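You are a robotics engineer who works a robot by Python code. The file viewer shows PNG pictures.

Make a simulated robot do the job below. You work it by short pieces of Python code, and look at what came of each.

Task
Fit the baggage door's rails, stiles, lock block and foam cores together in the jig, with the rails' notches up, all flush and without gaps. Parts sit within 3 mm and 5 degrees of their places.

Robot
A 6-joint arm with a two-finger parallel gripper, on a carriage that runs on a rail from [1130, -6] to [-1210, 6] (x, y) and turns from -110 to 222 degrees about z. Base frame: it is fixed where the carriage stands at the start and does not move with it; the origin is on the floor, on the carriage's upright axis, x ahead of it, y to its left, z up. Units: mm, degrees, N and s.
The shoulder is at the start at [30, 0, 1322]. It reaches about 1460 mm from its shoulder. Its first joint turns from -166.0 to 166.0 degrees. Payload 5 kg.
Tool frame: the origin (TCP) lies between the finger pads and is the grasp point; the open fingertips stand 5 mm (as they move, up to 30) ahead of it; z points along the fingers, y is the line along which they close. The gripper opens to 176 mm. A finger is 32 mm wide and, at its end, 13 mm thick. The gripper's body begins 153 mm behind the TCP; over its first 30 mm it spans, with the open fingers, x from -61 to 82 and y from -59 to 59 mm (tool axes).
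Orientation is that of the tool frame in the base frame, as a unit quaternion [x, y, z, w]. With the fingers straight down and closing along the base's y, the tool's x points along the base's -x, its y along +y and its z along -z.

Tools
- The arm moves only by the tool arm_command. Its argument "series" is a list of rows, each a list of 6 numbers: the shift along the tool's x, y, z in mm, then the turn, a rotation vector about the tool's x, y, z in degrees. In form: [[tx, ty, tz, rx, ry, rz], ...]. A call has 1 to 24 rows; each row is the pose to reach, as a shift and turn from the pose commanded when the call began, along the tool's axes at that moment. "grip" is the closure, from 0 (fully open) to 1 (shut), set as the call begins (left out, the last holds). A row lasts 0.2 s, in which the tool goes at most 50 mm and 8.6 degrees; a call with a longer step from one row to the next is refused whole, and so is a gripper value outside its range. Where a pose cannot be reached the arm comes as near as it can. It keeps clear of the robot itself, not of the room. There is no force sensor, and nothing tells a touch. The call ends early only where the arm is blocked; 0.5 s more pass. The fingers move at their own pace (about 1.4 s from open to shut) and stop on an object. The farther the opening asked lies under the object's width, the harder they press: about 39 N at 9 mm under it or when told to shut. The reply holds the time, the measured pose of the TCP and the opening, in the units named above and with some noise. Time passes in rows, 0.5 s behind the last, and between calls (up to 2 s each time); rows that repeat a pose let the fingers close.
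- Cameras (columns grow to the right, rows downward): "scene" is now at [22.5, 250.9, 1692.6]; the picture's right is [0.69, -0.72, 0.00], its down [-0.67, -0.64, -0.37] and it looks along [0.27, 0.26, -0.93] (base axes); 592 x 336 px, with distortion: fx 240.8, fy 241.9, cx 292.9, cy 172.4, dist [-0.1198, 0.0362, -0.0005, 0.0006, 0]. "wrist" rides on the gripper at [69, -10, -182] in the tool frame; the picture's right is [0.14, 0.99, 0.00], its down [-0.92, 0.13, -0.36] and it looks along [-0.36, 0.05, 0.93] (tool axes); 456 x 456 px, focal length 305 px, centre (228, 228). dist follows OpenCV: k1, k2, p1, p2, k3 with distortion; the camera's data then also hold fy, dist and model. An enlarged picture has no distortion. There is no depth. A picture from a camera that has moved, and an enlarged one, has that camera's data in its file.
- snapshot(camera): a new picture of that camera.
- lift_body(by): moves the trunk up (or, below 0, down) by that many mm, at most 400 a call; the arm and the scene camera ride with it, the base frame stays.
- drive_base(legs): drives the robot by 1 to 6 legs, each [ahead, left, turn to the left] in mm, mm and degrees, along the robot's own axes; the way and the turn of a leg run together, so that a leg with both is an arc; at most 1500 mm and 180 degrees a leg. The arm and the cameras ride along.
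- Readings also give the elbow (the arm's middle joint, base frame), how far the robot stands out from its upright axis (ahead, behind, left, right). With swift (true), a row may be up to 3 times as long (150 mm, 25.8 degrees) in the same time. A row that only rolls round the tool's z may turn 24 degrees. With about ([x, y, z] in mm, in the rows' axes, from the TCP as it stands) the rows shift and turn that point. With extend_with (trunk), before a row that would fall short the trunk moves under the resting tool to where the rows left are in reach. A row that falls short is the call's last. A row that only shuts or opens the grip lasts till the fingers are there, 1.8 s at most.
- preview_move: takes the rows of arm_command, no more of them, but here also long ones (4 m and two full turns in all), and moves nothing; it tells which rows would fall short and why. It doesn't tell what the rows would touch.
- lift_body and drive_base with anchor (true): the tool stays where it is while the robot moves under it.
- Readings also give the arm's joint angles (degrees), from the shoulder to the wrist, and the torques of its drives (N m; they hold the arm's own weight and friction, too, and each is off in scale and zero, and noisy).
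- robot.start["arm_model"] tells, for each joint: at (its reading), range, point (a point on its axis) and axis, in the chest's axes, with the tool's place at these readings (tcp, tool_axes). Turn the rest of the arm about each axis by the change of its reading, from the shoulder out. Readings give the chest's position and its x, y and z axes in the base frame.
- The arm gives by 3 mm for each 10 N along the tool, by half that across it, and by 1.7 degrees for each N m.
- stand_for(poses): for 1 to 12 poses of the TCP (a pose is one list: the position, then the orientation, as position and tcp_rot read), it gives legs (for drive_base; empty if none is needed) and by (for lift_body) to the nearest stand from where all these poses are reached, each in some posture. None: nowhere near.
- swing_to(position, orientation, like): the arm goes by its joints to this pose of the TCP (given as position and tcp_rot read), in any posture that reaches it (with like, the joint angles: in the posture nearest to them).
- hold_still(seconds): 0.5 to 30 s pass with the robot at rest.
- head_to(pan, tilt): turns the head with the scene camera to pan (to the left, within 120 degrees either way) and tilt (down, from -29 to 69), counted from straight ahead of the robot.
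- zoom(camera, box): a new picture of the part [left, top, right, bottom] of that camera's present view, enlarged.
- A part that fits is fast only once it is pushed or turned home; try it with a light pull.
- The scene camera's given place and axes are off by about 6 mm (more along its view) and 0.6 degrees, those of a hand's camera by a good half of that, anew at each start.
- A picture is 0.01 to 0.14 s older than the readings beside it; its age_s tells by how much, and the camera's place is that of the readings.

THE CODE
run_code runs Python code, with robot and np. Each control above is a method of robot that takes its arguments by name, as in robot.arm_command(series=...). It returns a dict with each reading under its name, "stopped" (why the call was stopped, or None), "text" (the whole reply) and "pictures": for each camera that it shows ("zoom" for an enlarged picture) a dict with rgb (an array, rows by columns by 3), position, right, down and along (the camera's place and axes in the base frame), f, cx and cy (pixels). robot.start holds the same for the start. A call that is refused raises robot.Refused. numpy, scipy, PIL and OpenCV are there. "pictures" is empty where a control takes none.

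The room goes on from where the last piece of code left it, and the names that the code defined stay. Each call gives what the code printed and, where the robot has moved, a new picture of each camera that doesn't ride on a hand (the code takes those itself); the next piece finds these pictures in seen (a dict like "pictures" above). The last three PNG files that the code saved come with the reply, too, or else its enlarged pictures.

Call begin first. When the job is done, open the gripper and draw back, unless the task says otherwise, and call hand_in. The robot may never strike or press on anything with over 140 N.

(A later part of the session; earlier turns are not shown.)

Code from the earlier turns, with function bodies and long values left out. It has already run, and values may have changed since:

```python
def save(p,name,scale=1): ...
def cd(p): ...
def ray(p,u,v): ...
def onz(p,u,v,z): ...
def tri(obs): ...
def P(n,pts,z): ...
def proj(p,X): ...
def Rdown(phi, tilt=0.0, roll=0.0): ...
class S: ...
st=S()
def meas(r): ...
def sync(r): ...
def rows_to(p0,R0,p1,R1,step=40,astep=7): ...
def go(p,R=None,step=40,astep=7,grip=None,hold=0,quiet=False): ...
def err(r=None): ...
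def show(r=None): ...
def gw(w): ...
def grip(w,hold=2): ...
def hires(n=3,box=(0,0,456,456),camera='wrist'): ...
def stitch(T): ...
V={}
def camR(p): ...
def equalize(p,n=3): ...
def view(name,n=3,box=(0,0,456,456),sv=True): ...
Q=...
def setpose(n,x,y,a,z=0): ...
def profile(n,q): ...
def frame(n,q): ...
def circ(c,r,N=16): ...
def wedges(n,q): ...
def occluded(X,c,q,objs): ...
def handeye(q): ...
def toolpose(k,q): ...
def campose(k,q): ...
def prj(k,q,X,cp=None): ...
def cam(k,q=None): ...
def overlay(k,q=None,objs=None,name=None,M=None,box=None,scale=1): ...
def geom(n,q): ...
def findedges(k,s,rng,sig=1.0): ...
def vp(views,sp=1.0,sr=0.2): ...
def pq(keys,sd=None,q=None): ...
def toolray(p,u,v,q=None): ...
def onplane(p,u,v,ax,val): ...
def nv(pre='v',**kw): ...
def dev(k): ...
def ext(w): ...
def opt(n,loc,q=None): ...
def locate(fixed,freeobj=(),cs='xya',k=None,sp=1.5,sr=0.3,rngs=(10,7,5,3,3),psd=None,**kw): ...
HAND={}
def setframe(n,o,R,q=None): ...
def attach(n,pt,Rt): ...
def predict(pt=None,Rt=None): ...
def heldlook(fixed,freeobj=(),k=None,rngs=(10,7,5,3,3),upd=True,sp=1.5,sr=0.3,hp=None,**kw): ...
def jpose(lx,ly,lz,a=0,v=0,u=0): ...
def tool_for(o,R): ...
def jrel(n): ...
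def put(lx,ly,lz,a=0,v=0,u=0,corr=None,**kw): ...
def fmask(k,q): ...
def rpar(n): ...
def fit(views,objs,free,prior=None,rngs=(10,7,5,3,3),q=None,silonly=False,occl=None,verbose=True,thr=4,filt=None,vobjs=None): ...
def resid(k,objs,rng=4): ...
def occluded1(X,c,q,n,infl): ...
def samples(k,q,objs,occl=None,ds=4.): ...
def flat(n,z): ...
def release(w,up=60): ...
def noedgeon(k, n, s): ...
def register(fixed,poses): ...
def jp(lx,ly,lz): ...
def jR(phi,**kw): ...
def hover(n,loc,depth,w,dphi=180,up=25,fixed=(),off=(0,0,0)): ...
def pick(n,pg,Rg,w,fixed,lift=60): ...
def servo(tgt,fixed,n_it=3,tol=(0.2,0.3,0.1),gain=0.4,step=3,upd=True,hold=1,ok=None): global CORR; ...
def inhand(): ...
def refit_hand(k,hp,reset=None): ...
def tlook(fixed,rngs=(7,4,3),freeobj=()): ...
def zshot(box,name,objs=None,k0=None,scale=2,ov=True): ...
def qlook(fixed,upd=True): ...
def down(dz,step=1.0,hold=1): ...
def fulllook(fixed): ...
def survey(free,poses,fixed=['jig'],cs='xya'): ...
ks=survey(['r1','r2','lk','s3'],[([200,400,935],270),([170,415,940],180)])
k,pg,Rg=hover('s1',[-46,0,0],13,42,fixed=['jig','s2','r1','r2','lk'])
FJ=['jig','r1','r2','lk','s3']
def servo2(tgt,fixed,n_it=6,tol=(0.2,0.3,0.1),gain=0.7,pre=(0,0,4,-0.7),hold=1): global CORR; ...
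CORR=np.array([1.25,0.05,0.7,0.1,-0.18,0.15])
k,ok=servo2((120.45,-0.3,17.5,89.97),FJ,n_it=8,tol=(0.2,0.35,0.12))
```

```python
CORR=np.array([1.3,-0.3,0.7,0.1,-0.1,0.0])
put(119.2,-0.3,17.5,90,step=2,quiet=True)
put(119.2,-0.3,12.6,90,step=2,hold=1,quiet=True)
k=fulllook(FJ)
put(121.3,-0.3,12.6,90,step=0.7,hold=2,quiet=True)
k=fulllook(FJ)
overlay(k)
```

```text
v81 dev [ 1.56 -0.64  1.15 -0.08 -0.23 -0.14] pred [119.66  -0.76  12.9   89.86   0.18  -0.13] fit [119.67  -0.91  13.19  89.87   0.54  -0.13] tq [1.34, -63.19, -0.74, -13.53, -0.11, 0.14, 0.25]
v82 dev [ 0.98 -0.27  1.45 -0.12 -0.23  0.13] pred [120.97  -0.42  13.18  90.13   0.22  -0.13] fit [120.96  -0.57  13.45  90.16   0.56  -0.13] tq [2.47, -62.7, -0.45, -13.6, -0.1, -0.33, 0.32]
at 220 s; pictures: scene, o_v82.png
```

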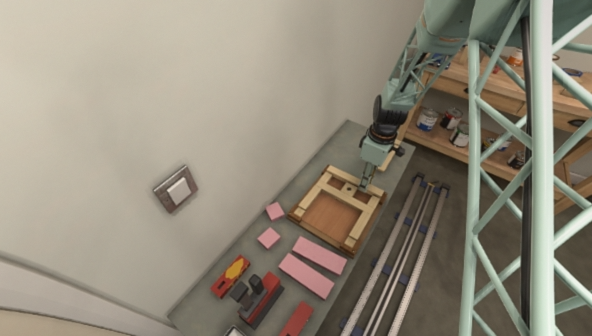

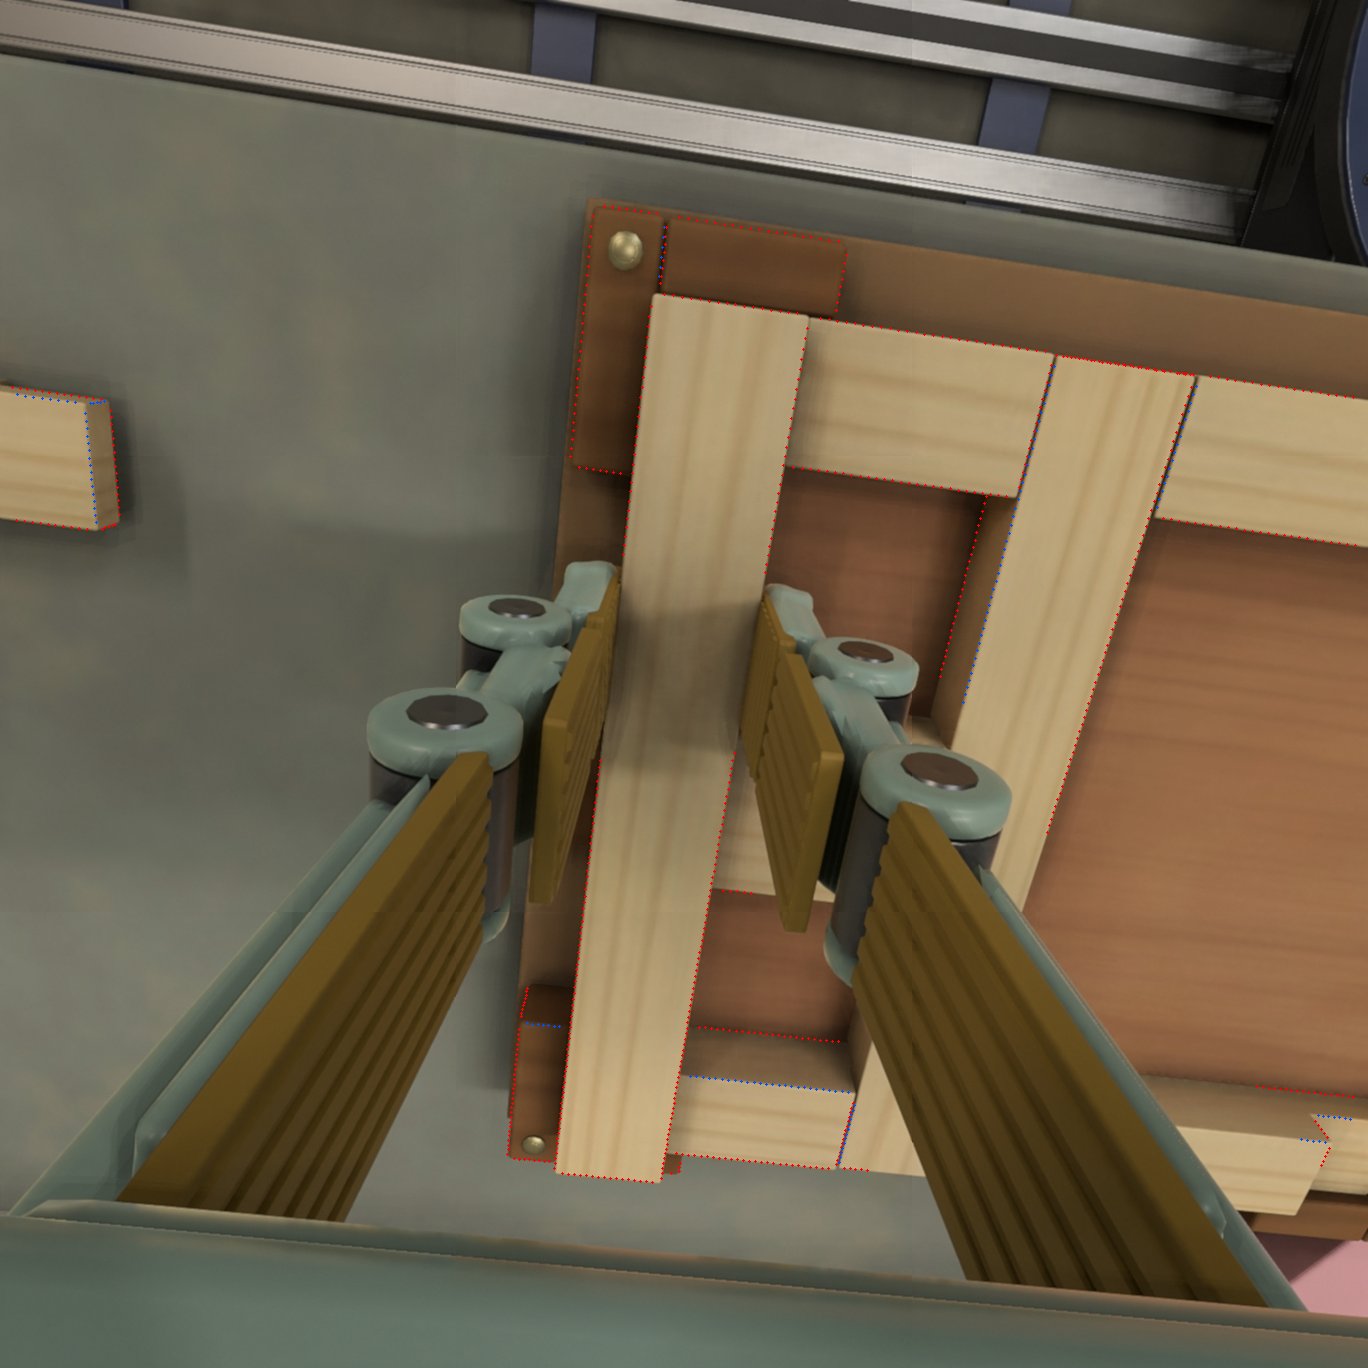

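```python
put(121.0,-0.2,8.5,90,step=1.0,hold=1,quiet=True)
k=fulllook(FJ); j=jrel('s1')
if j[2]<10.2 and abs(j[4])<1.0:
    put(120.8,-0.2,4,90,step=1.0,hold=1,quiet=True)
    k=fulllook(FJ); j=jrel('s1')
    if j[2]<6 and abs(j[4])<1.0:
        put(120.6,-0.2,-0.8,90,step=1.0,hold=1,quiet=True)
        k=fulllook(FJ)
overlay(k)
```

```text
v83 dev [ 0.82 -0.53  0.93 -0.11 -0.17 -0.03] pred [120.59  -0.57   8.56  89.97   0.2   -0.07] fit [120.57  -0.72   8.86  90.04   0.55  -0.07] tq [1.42, -63.29, -0.71, -13.43, -0.03, -0.12, 0.3]
v84 dev [ 0.91 -0.66  1.25 -0.11 -0.22 -0.13] pred [120.6   -0.71   4.38  89.87   0.21  -0.12] fit [120.58  -0.85   4.71  89.94   0.55  -0.12] tq [1.37, -63.9, -0.33, -13.05, -0.03, -0.02, 0.16]
v85 dev [ 1.13 -0.12  1.8   0.18 -0.2  -0.07] pred [120.54   0.03   0.36  89.93  -0.08  -0.1 ] fit [120.52  -0.08   0.73  90.     0.24  -0.1 ] tq [1.39, -62.37, -0.2, -11.86, -0.22, 0.09, 0.29]
at 224 s; pictures: scene, o_v85.png
```

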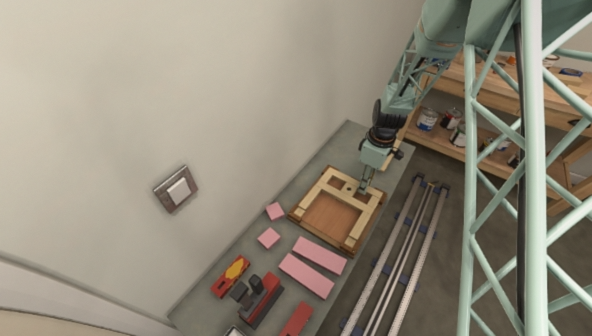

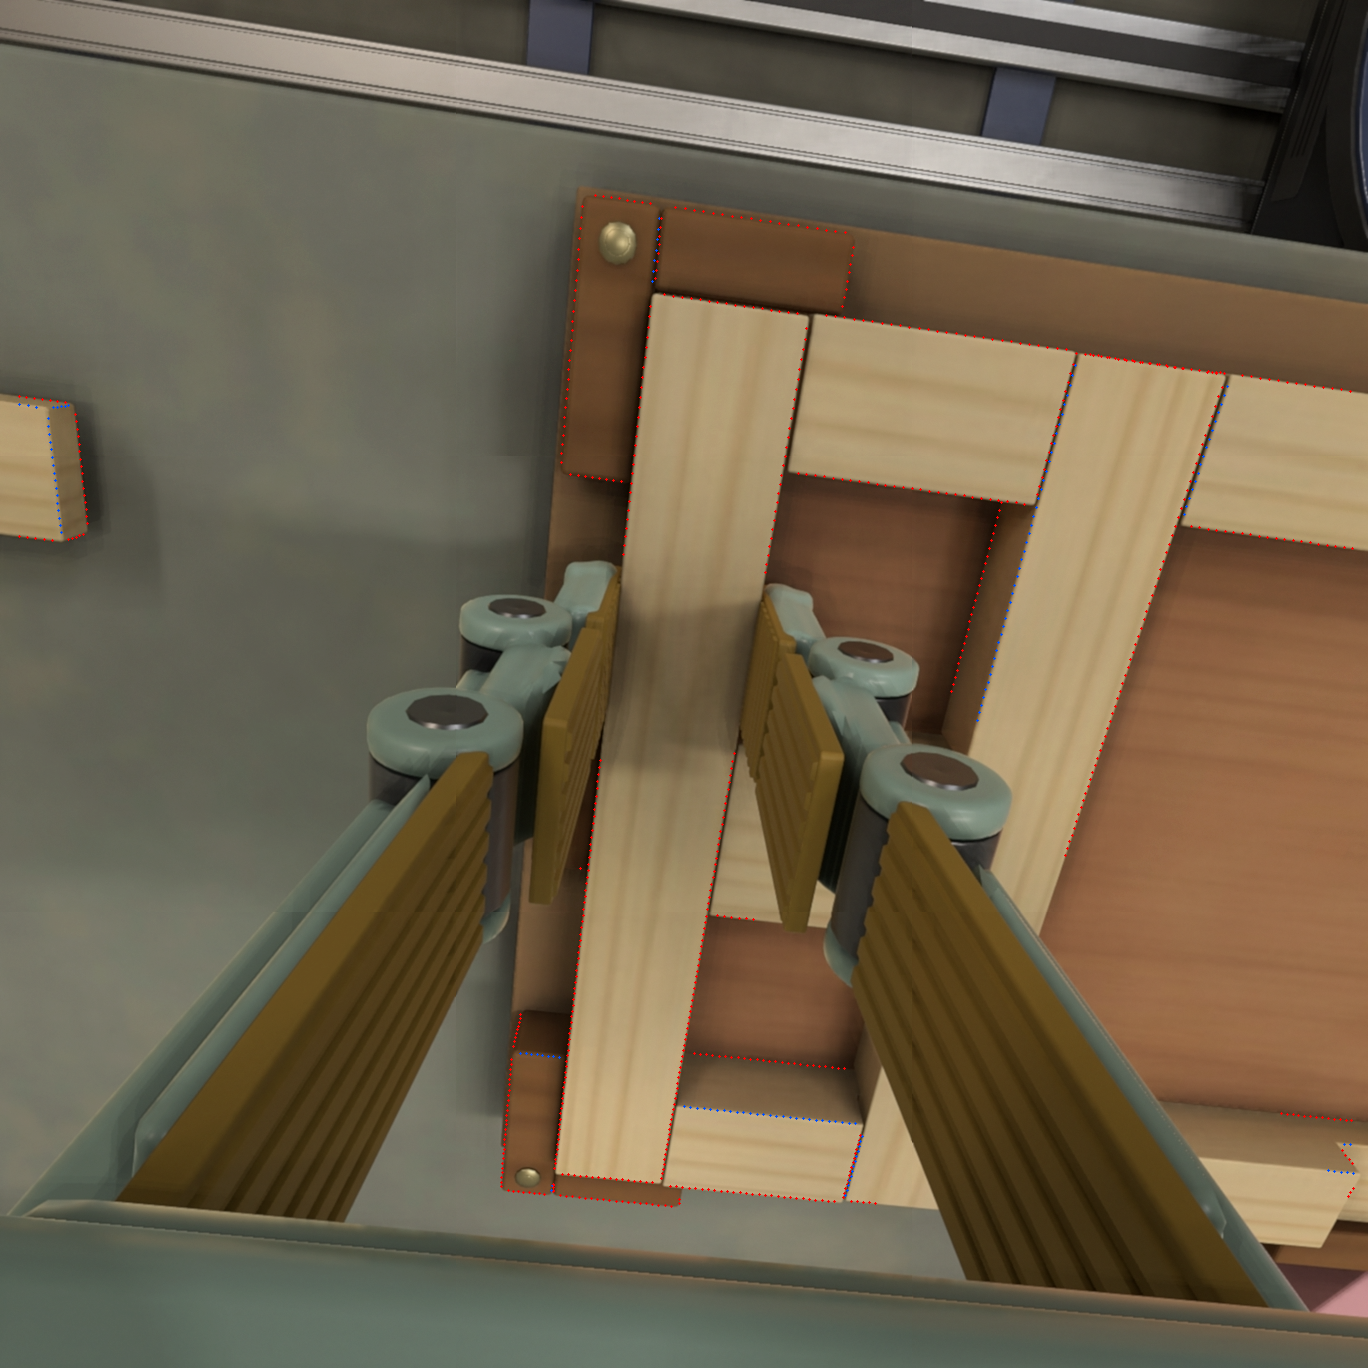

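```python
release(42,70); flat('s1',Q['jz']-Q['z0']+0.35)
go([330,360,930],Rdown(215),step=25,quiet=True)
k,pg,Rg=hover('s2',[-25,0,0],13,42,fixed=[])
overlay(k,name='a.png')
k=pick('s2',pg,Rg,20,['s2'],lift=75) if False else None
```

```text
pos [252.8 361.8 860.1] err [ 1.77 -0.85  2.62] [ 0.35 -0.18 -0.14] w 41.8 j [-28.1, 48.9, 0.0, 105.6, 0.5, 25.6, -62.0] elb [41.0, 244.9, 1598.5]
pos [503.6 343.  863.8] err [ 1.65 -0.95  1.45] [ 0.23 -0.12  0.1 ] w 41.8 j [-20.3, 62.1, 0.0, 68.2, 0.3, 49.4, 20.2] elb [138.7, 206.5, 1470.0]
n 138 median|r| 0.08 inl 1.00
v86 dev [0.15 0.07 1.58 0.04 0.15 0.  ]
s2x=525.31±1.45  s2y=343.11±1.46  s2a=-0.32±0.30
at 232 s; pictures: scene, a.png
```

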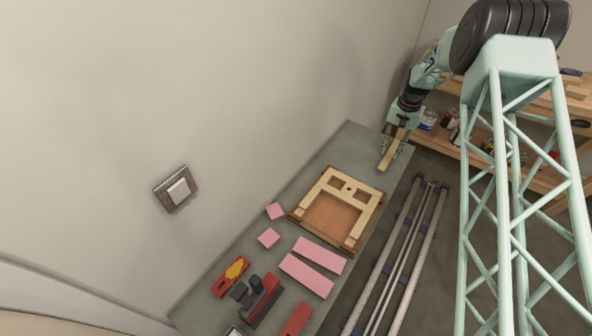

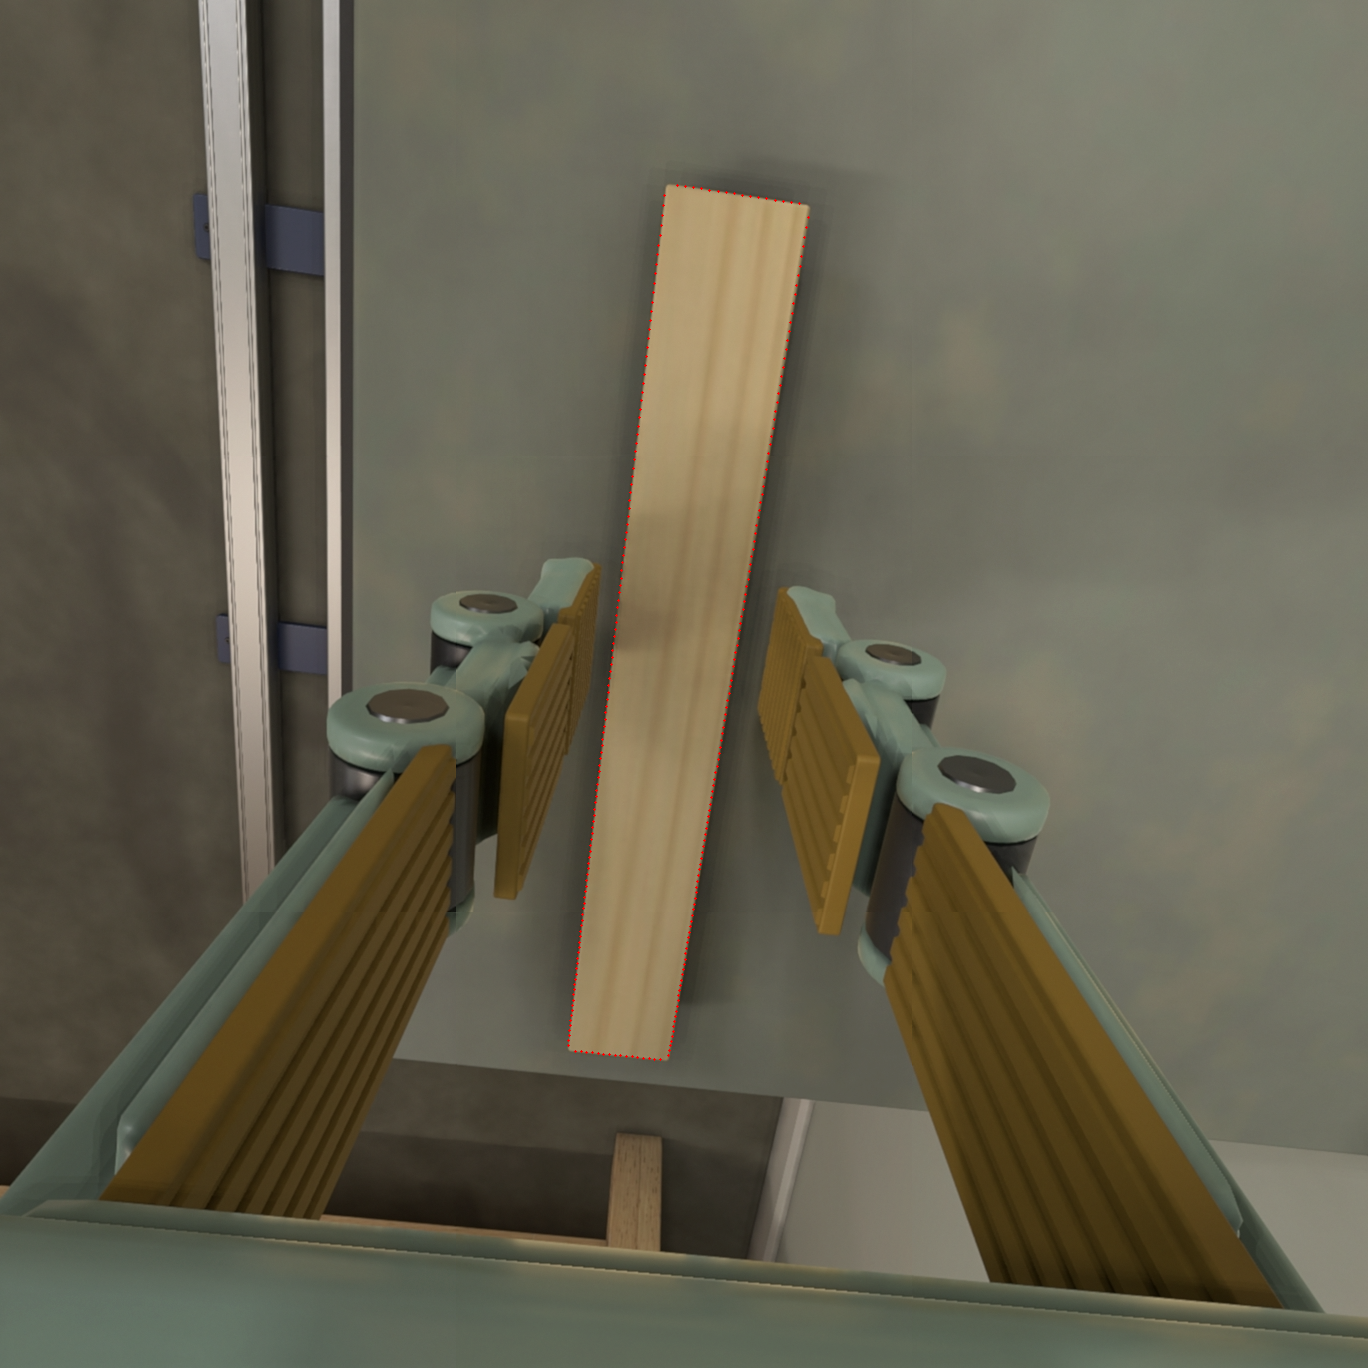

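```python
def pick(n,pg,Rg,w,fixed,lift=60,hp=None):
    go(pg+[0,0,6],Rg,step=8,quiet=True)
    go(pg,Rg,step=3,hold=1)
    k=locate(list(fixed)+[n],filt=noedgeon)
    T=Q['TF'] if n[0] in 'Ff' else Q['T']
    pt,Rt=toolpose(k,Q); print('tip depth',Q['z0']+Q[n+'z']+T-(pt[2]-ext(st.last['grip_width'])))
    attach(n,pt,Rt); print('at grasp',inhand()); HAND['t'][1]=0
    grip(w,hold=3)
    go(st.p+[0,0,12],step=4,quiet=True)
    go(st.p+[0,0,lift-12],step=15,hold=1)
    return heldlook(list(fixed),filt=noedgeon,hp=hp or dict(x=2,y=2,z=0.3,a=1,v=0.3,u=0.3))
k=pick('s2',pg,Rg,20,[],lift=80)
FJ=['jig','r1','r2','lk','s3','s1']
CORR=np.array([0.6,0.0,0.4,0.1,-0.1,0.0])
go([330,370,930],Rdown(215),step=25,quiet=True)
put(-119,0,60,90,step=25,astep=5,quiet=True)
put(-119,0,25,90,step=10,quiet=True)
k,ok=servo((-119,0,18.5,90),FJ,n_it=4,tol=(0.5,0.35,0.25),gain=0.6,step=3,hold=1)
print(ok,inhand()); show(); overlay(k)
```

```text
pos [501.8 343.1 838.8] err [ 1.64 -0.08  3.03] [ 0.23 -0.12  0.2 ] w 41.8 j [-20.3, 63.6, 0.0, 68.6, 0.3, 47.6, 20.1] elb [143.0, 208.8, 1451.6]
n 138 median|r| 0.09 inl 1.00
v87 dev [ 0.24 -0.45  2.17  0.05  0.13  0.11]
tip depth 12.34740872924715
at grasp (array([-24.99,   0.43,  38.72]), array([-0.11, -0.13, -0.05]))
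pos [501.8 343.1 839.3] err [ 1.64 -0.08  3.53] [ 0.23 -0.12  0.2 ] w 32.2 j [-20.3, 63.6, 0.0, 68.6, 0.3, 47.6, 20.1] elb [143.0, 208.8, 1451.6]
pos [502.4 342.9 918.6] err [ 2.24 -0.28  2.83] [ 0.23 -0.12  0.2 ] w 32.2 j [-20.2, 58.9, 0.0, 68.6, 0.3, 52.3, 20.1] elb [124.1, 201.3, 1501.3]
n 115 median|r| 0.33 inl 0.99
v88 dev [0 0 0 0 0 0]
s2x=525.29±0.08  s2y=342.91±0.11  s2z=77.58±0.23  s2a=-0.06±0.03  s2v=-0.43±0.15  s2u=-0.13±0.29
  in hand [-25.12  -0.13  39.03] [ 0.25 -0.43 -0.13]
v89 rel [-118.92   -1.88   18.76   89.79    0.36   -0.13] err [ 0.08 -1.88  0.26 -0.21  0.36 -0.13] corr [0.6 0.  0. ]
v90 rel [-119.18   -0.58   18.48   89.95    0.11   -0.24] err [-0.18 -0.58 -0.02 -0.05  0.11 -0.24] corr [ 0.65 -1.13 -0.07]
v91 rel [-118.44   -0.03   18.02   90.      0.09   -0.16] err [ 0.56 -0.03 -0.48 -0.    0.09 -0.16] corr [ 0.54 -1.48 -0.09]
v92 rel [-118.47   -0.05   18.11   89.99    0.07   -0.2 ] err [ 0.53 -0.05 -0.39 -0.01  0.07 -0.2 ] corr [ 0.87 -1.5  -0.09]
False (array([-25.12,   0.06,  39.03]), array([ 0.16, -0.43, -0.13]))
pos [ 14.6 385.8 876.7] err [ 2.66 -0.57 -0.28] [-0.04 -0.31 -0.01] w 32.2 j [-41.8, 40.7, 0.0, 129.8, -2.5, 9.8, -45.4] elb [-78.6, 307.5, 1669.3]
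at 247 s; pictures: scene, o_v92.png
```

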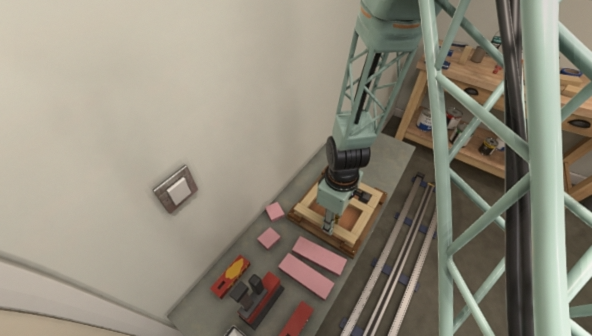

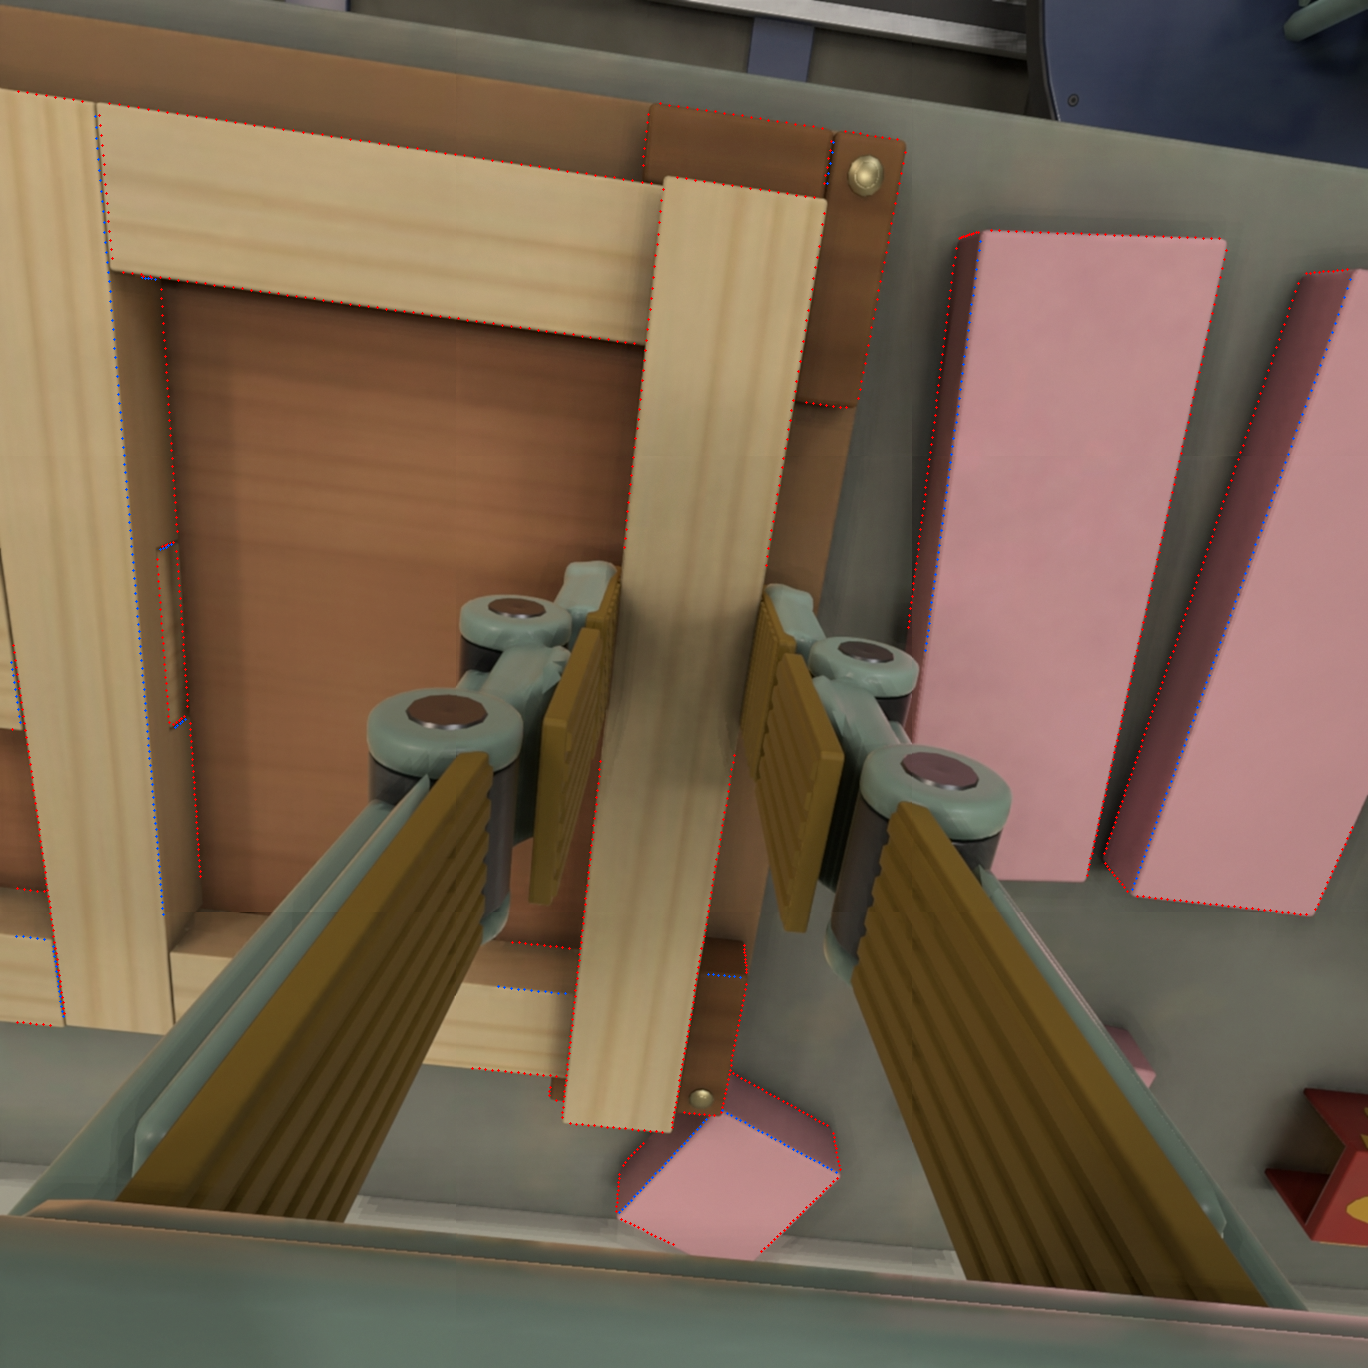

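```python
CORR=np.array([1.0,-1.4,0.1,0.1,-0.1,-0.08])
put(-119.0,0,13.0,90,step=2,hold=1,quiet=True)
put(-121.4,0,13.0,90,step=0.7,hold=2,quiet=True)
k=fulllook(FJ); j=jrel('s2')
if abs(j[1])<0.6 and j[0]<-120.2:
    put(-121.2,0,8.5,90,step=1.0,hold=1,quiet=True)
    k=fulllook(FJ); j=jrel('s2')
    if j[2]<10.2 and abs(j[4])<1.0:
        put(-121.1,0,4,90,step=1.0,hold=1,quiet=True)
        k=fulllook(FJ); j=jrel('s2')
        if j[2]<6 and abs(j[4])<1.0:
            put(-121.0,0,-0.8,90,step=1.0,hold=1,quiet=True)
            k=fulllook(FJ)
overlay(k)
```

```text
v93 dev [ 1.27 -1.21  0.41  0.23 -0.23 -0.14] pred [-121.02    0.29   13.37   89.95   -0.13   -0.13] fit [-120.96    0.27   13.83   89.91    0.16   -0.13] tq [-0.08, -51.28, -0.58, -6.36, -0.58, 0.66, 0.33]
v94 dev [ 1.32 -1.1  -0.34  0.3  -0.11 -0.02] pred [-120.9     0.44    8.14   90.06   -0.2    -0.01] fit [-120.82    0.4     8.6    89.99    0.09   -0.01] tq [0.62, -50.74, -0.7, -4.26, 0.11, 1.42, -0.01]
v95 dev [ 1.13 -2.07  0.37  0.48 -0.34 -0.01] pred [-120.84   -0.41    4.44   90.07   -0.38   -0.24] fit [-120.75   -0.42    4.91   89.98   -0.11   -0.24] tq [0.18, -50.27, -0.82, -4.68, -0.55, 0.92, 0.35]
v96 dev [ 1.17 -1.86  0.67  0.44 -0.08  0.  ] pred [-120.88   -0.23   -0.09   90.08   -0.34    0.02] fit [-120.8    -0.26    0.31   89.98   -0.13    0.02] tq [-0.37, -50.96, -0.59, -5.85, -0.2, 0.43, 0.17]
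at 254 s; pictures: scene, o_v96.png
```

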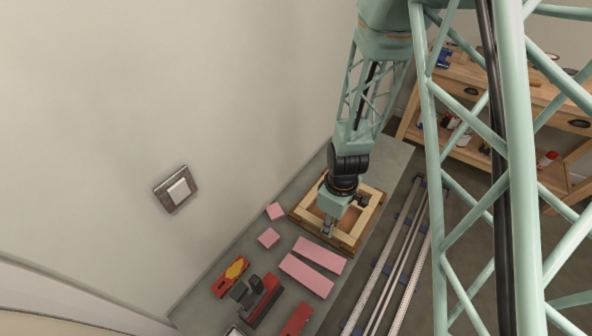

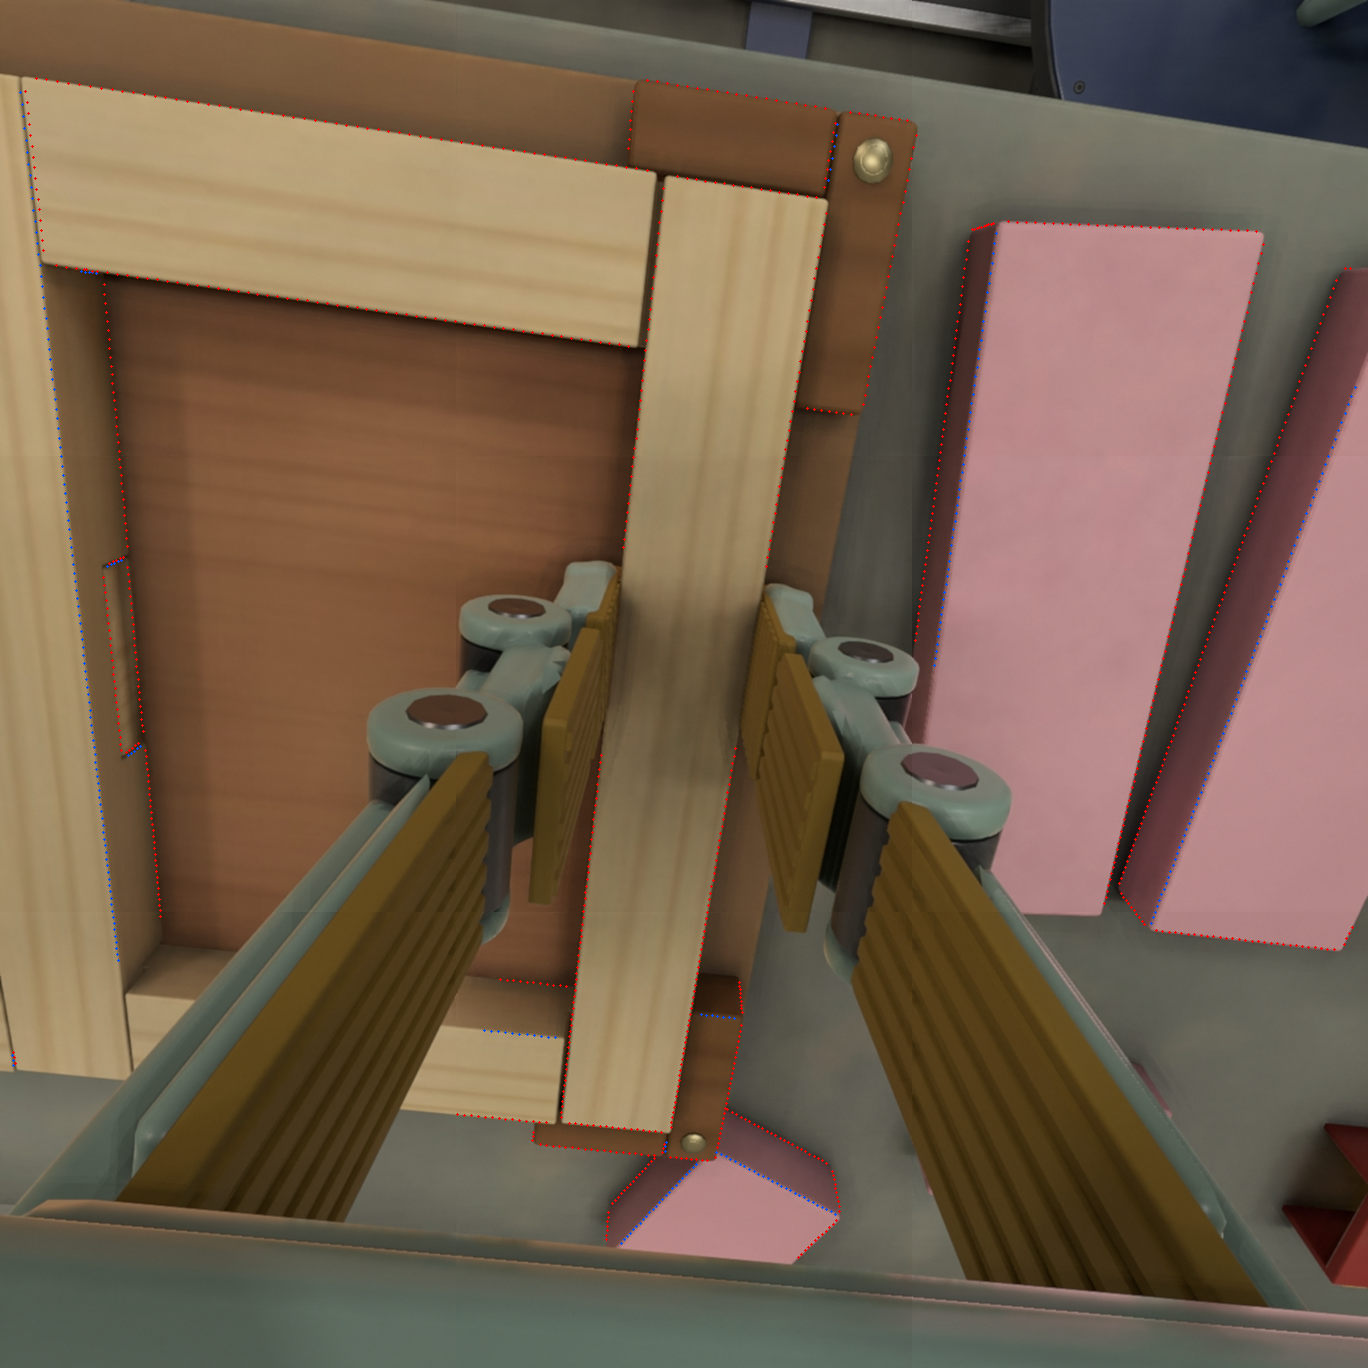

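```python
put(-120.8,0,-0.3,90,step=1.0,quiet=True)
release(42,70); flat('s2',Q['jz']-Q['z0']+0.35)
go([300,400,980],Rdown(270),step=30,quiet=True)
r=robot.drive_base(legs=[[-180,0,0]]); print(r['stopped'],r['robot x, y, heading']); sync(r)
robot.head_to(pan=30,tilt=46)
FJ=['jig','r1','r2','lk','s3','s1','s2']
ks=register(FJ,[([130,400,950],270),([100,415,950],180),([40,400,950],270)])
ks=survey(FJ[1:],[([130,390,945],270),([110,415,945],180),([150,430,945],340)])
overlay(ks[0],name='a.png')
```

```text
pos [ 11.1 385.1 859.8] err [ 1.08 -1.18  1.32] [ 0.12 -0.31  0.  ] w 41.8 j [-41.9, 42.5, 0.0, 130.1, -2.7, 7.6, -45.1] elb [-68.0, 315.1, 1651.3]
None [-628.2, -1.7, -0.0]
n 699 median|r| 0.46 inl 0.92
v97 dev [-0.22  0.71 -1.18 -0.1   0.58 -0.07]
n 645 median|r| 0.29 inl 0.89
v98 dev [ 0.36  0.76 -0.48 -0.1  -0.06  0.04]
n 720 median|r| 0.36 inl 0.91
v99 dev [-0.14  0.59 -0.96 -0.07 -0.23  0.11]
mean dev [-0.    0.68 -0.87 -0.09  0.1   0.03]
n 3043 median|r| 0.17 inl 0.98
r1 [   0.46 -106.56    0.35   -0.04    0.      0.  ]
r2 [  0.32 106.63   0.35   0.     0.     0.  ]
lk [76.35 -0.41  0.35  0.    0.    0.  ]
s3 [32.33 -0.37  0.35 89.94  0.    0.  ]
s1 [120.38  -0.36   0.35  89.96   0.     0.  ]
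s2 [-120.66    0.39    0.35   90.02    0.      0.  ]
at 280 s; pictures: scene, a.png
```

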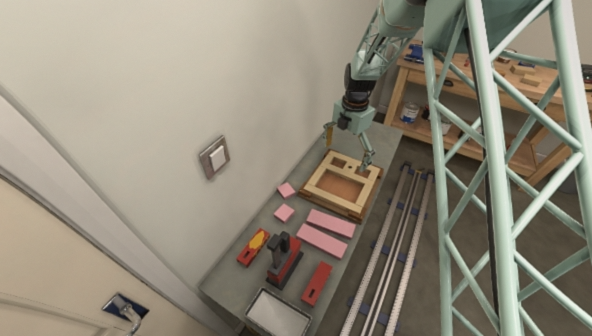

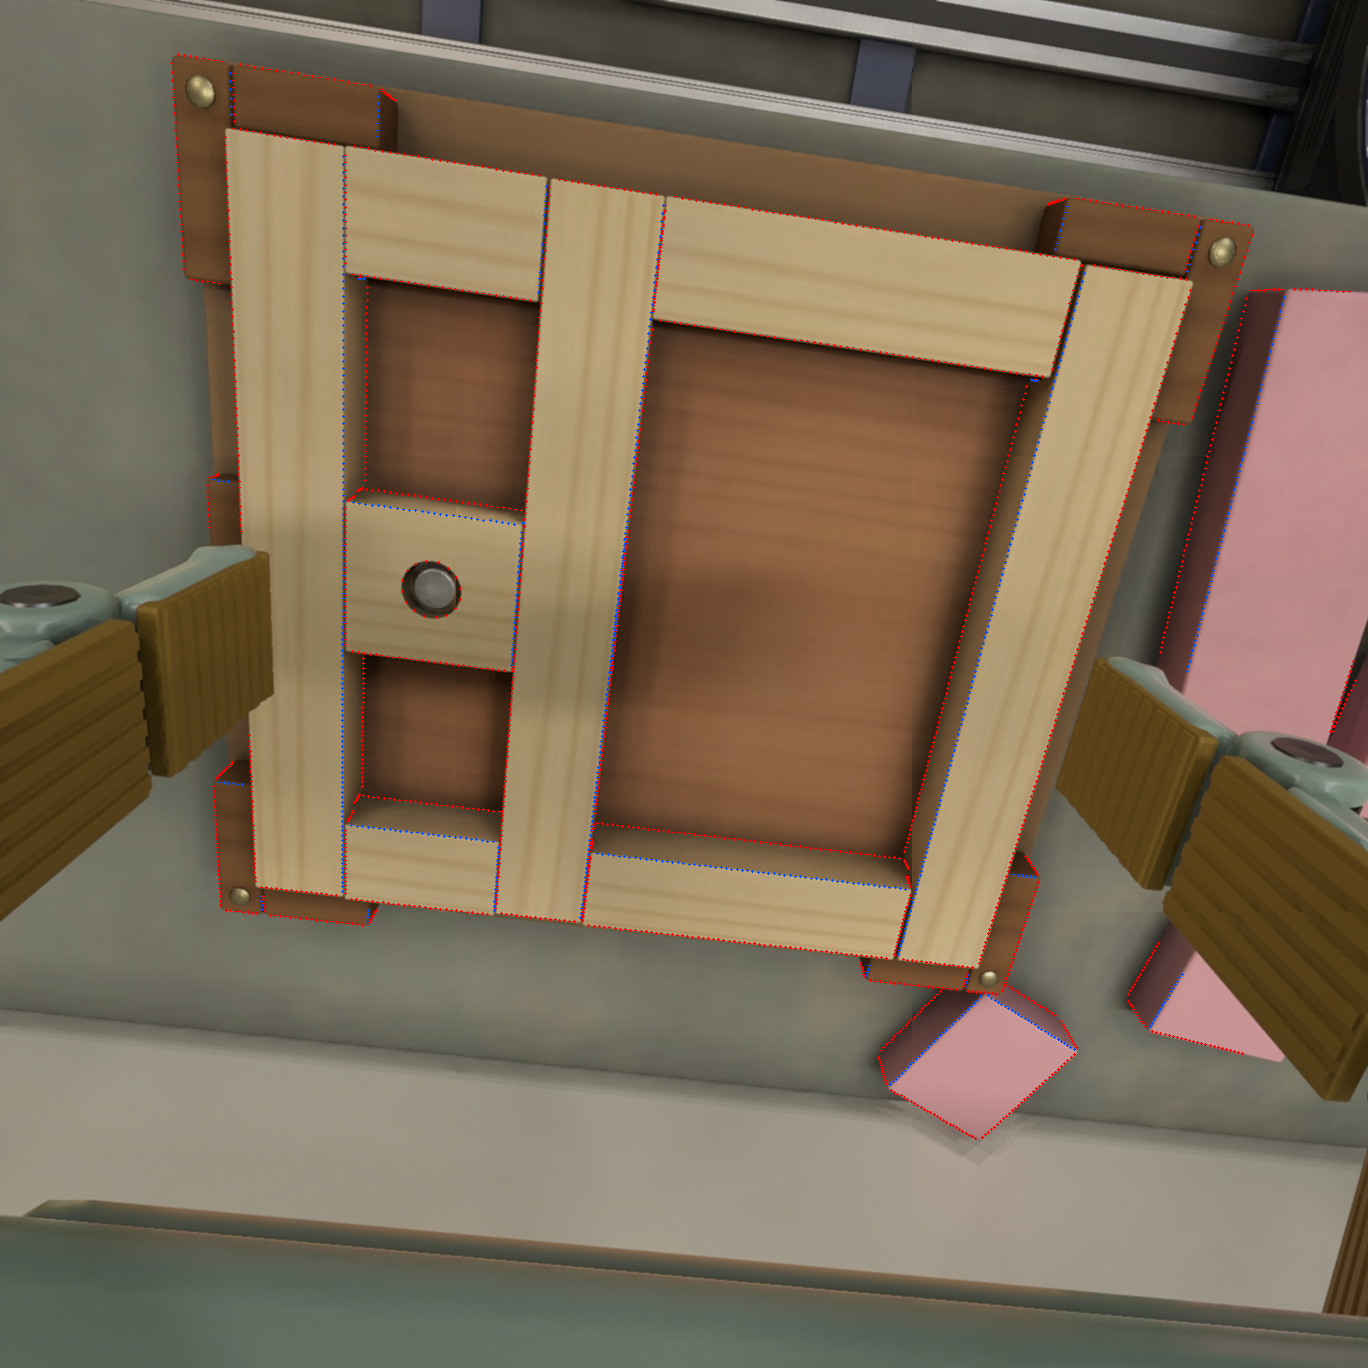

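```python
go([60,430,970],Rdown(270),grip=gw(110),step=25,quiet=True)
kf=[]
for p,phi in [([-100,430,960],270),([-110,480,960],180),([-70,460,970],330)]:
    go(p,Rdown(phi),step=25,hold=2); k=nv(); kf.append(k)
    fr,pr=vp([k],2,0.4); fit([k],FJ+['F1','F2','f1','f2'],fr,pr,rngs=(10,6,3),filt=noedgeon)
fr,pr=vp(kf,1.5,0.3); fo=[n+c for n in ['F1','F2','f1','f2'] for c in 'xya']+['LF','WF','LS','WS','TF','rf']
sd=fit(kf,FJ+['F1','F2','f1','f2'],fr+fo,pr,rngs=(6,4,3,3),filt=noedgeon); pq(fo,sd)
for i,k in enumerate(kf): print(dev(k)); overlay(k,name='abc'[i]+'.png')
```

```text
pos [-100.3  429.6  960. ] err [-0.3 -0.4  0. ] [-0.   -0.49  0.32] w 110.3 j [-40.7, 36.1, 0.0, 119.5, -0.6, 24.2, -49.0] elb [-279.6, 273.3, 1705.9]
n 648 median|r| 0.41 inl 0.94
pos [-109.2  480.2  959.9] err [ 0.8  0.2 -0.1] [0.   0.11 0.  ] w 110.3 j [-44.2, 37.4, 0.0, 115.7, 0.3, 27.0, 44.0] elb [-290.3, 302.5, 1692.3]
n 874 median|r| 0.45 inl 0.96
pos [-69.8 458.7 971.7] err [ 0.2 -1.3  1.7] [ 0.03  0.11 -0.02] w 110.3 j [-40.7, 37.4, 0.0, 113.4, 0.3, 29.2, -109.5] elb [-271.6, 284.1, 1691.8]
n 768 median|r| 0.33 inl 0.94
n 2293 median|r| 0.19 inl 0.97
F1x=-165.55±0.14  F1y=370.43±0.13  F1a=89.78±0.05  F2x=-82.93±0.08  F2y=370.34±0.10  F2a=95.34±0.05  f1x=-130.39±0.15  f1y=548.97±0.13  f1a=-8.38±0.16  f2x=-30.15±0.15  f2y=600.99±0.18  f2a=62.38±0.28  LF=178.64±0.18  WF=58.83±0.10  LS=63.40±0.20  WS=54.36±0.17  TF=20.64±0.23  rf=0.35±0.26
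[-1.18 -0.72 -0.4  -0.1  -0.53  0.19]
[ 0.06 -0.25 -0.04 -0.01  0.21 -0.14]
[-0.65 -0.71  0.28  0.04 -0.03 -0.03]
at 293 s; pictures: scene, a.png, b.png, c.png
```

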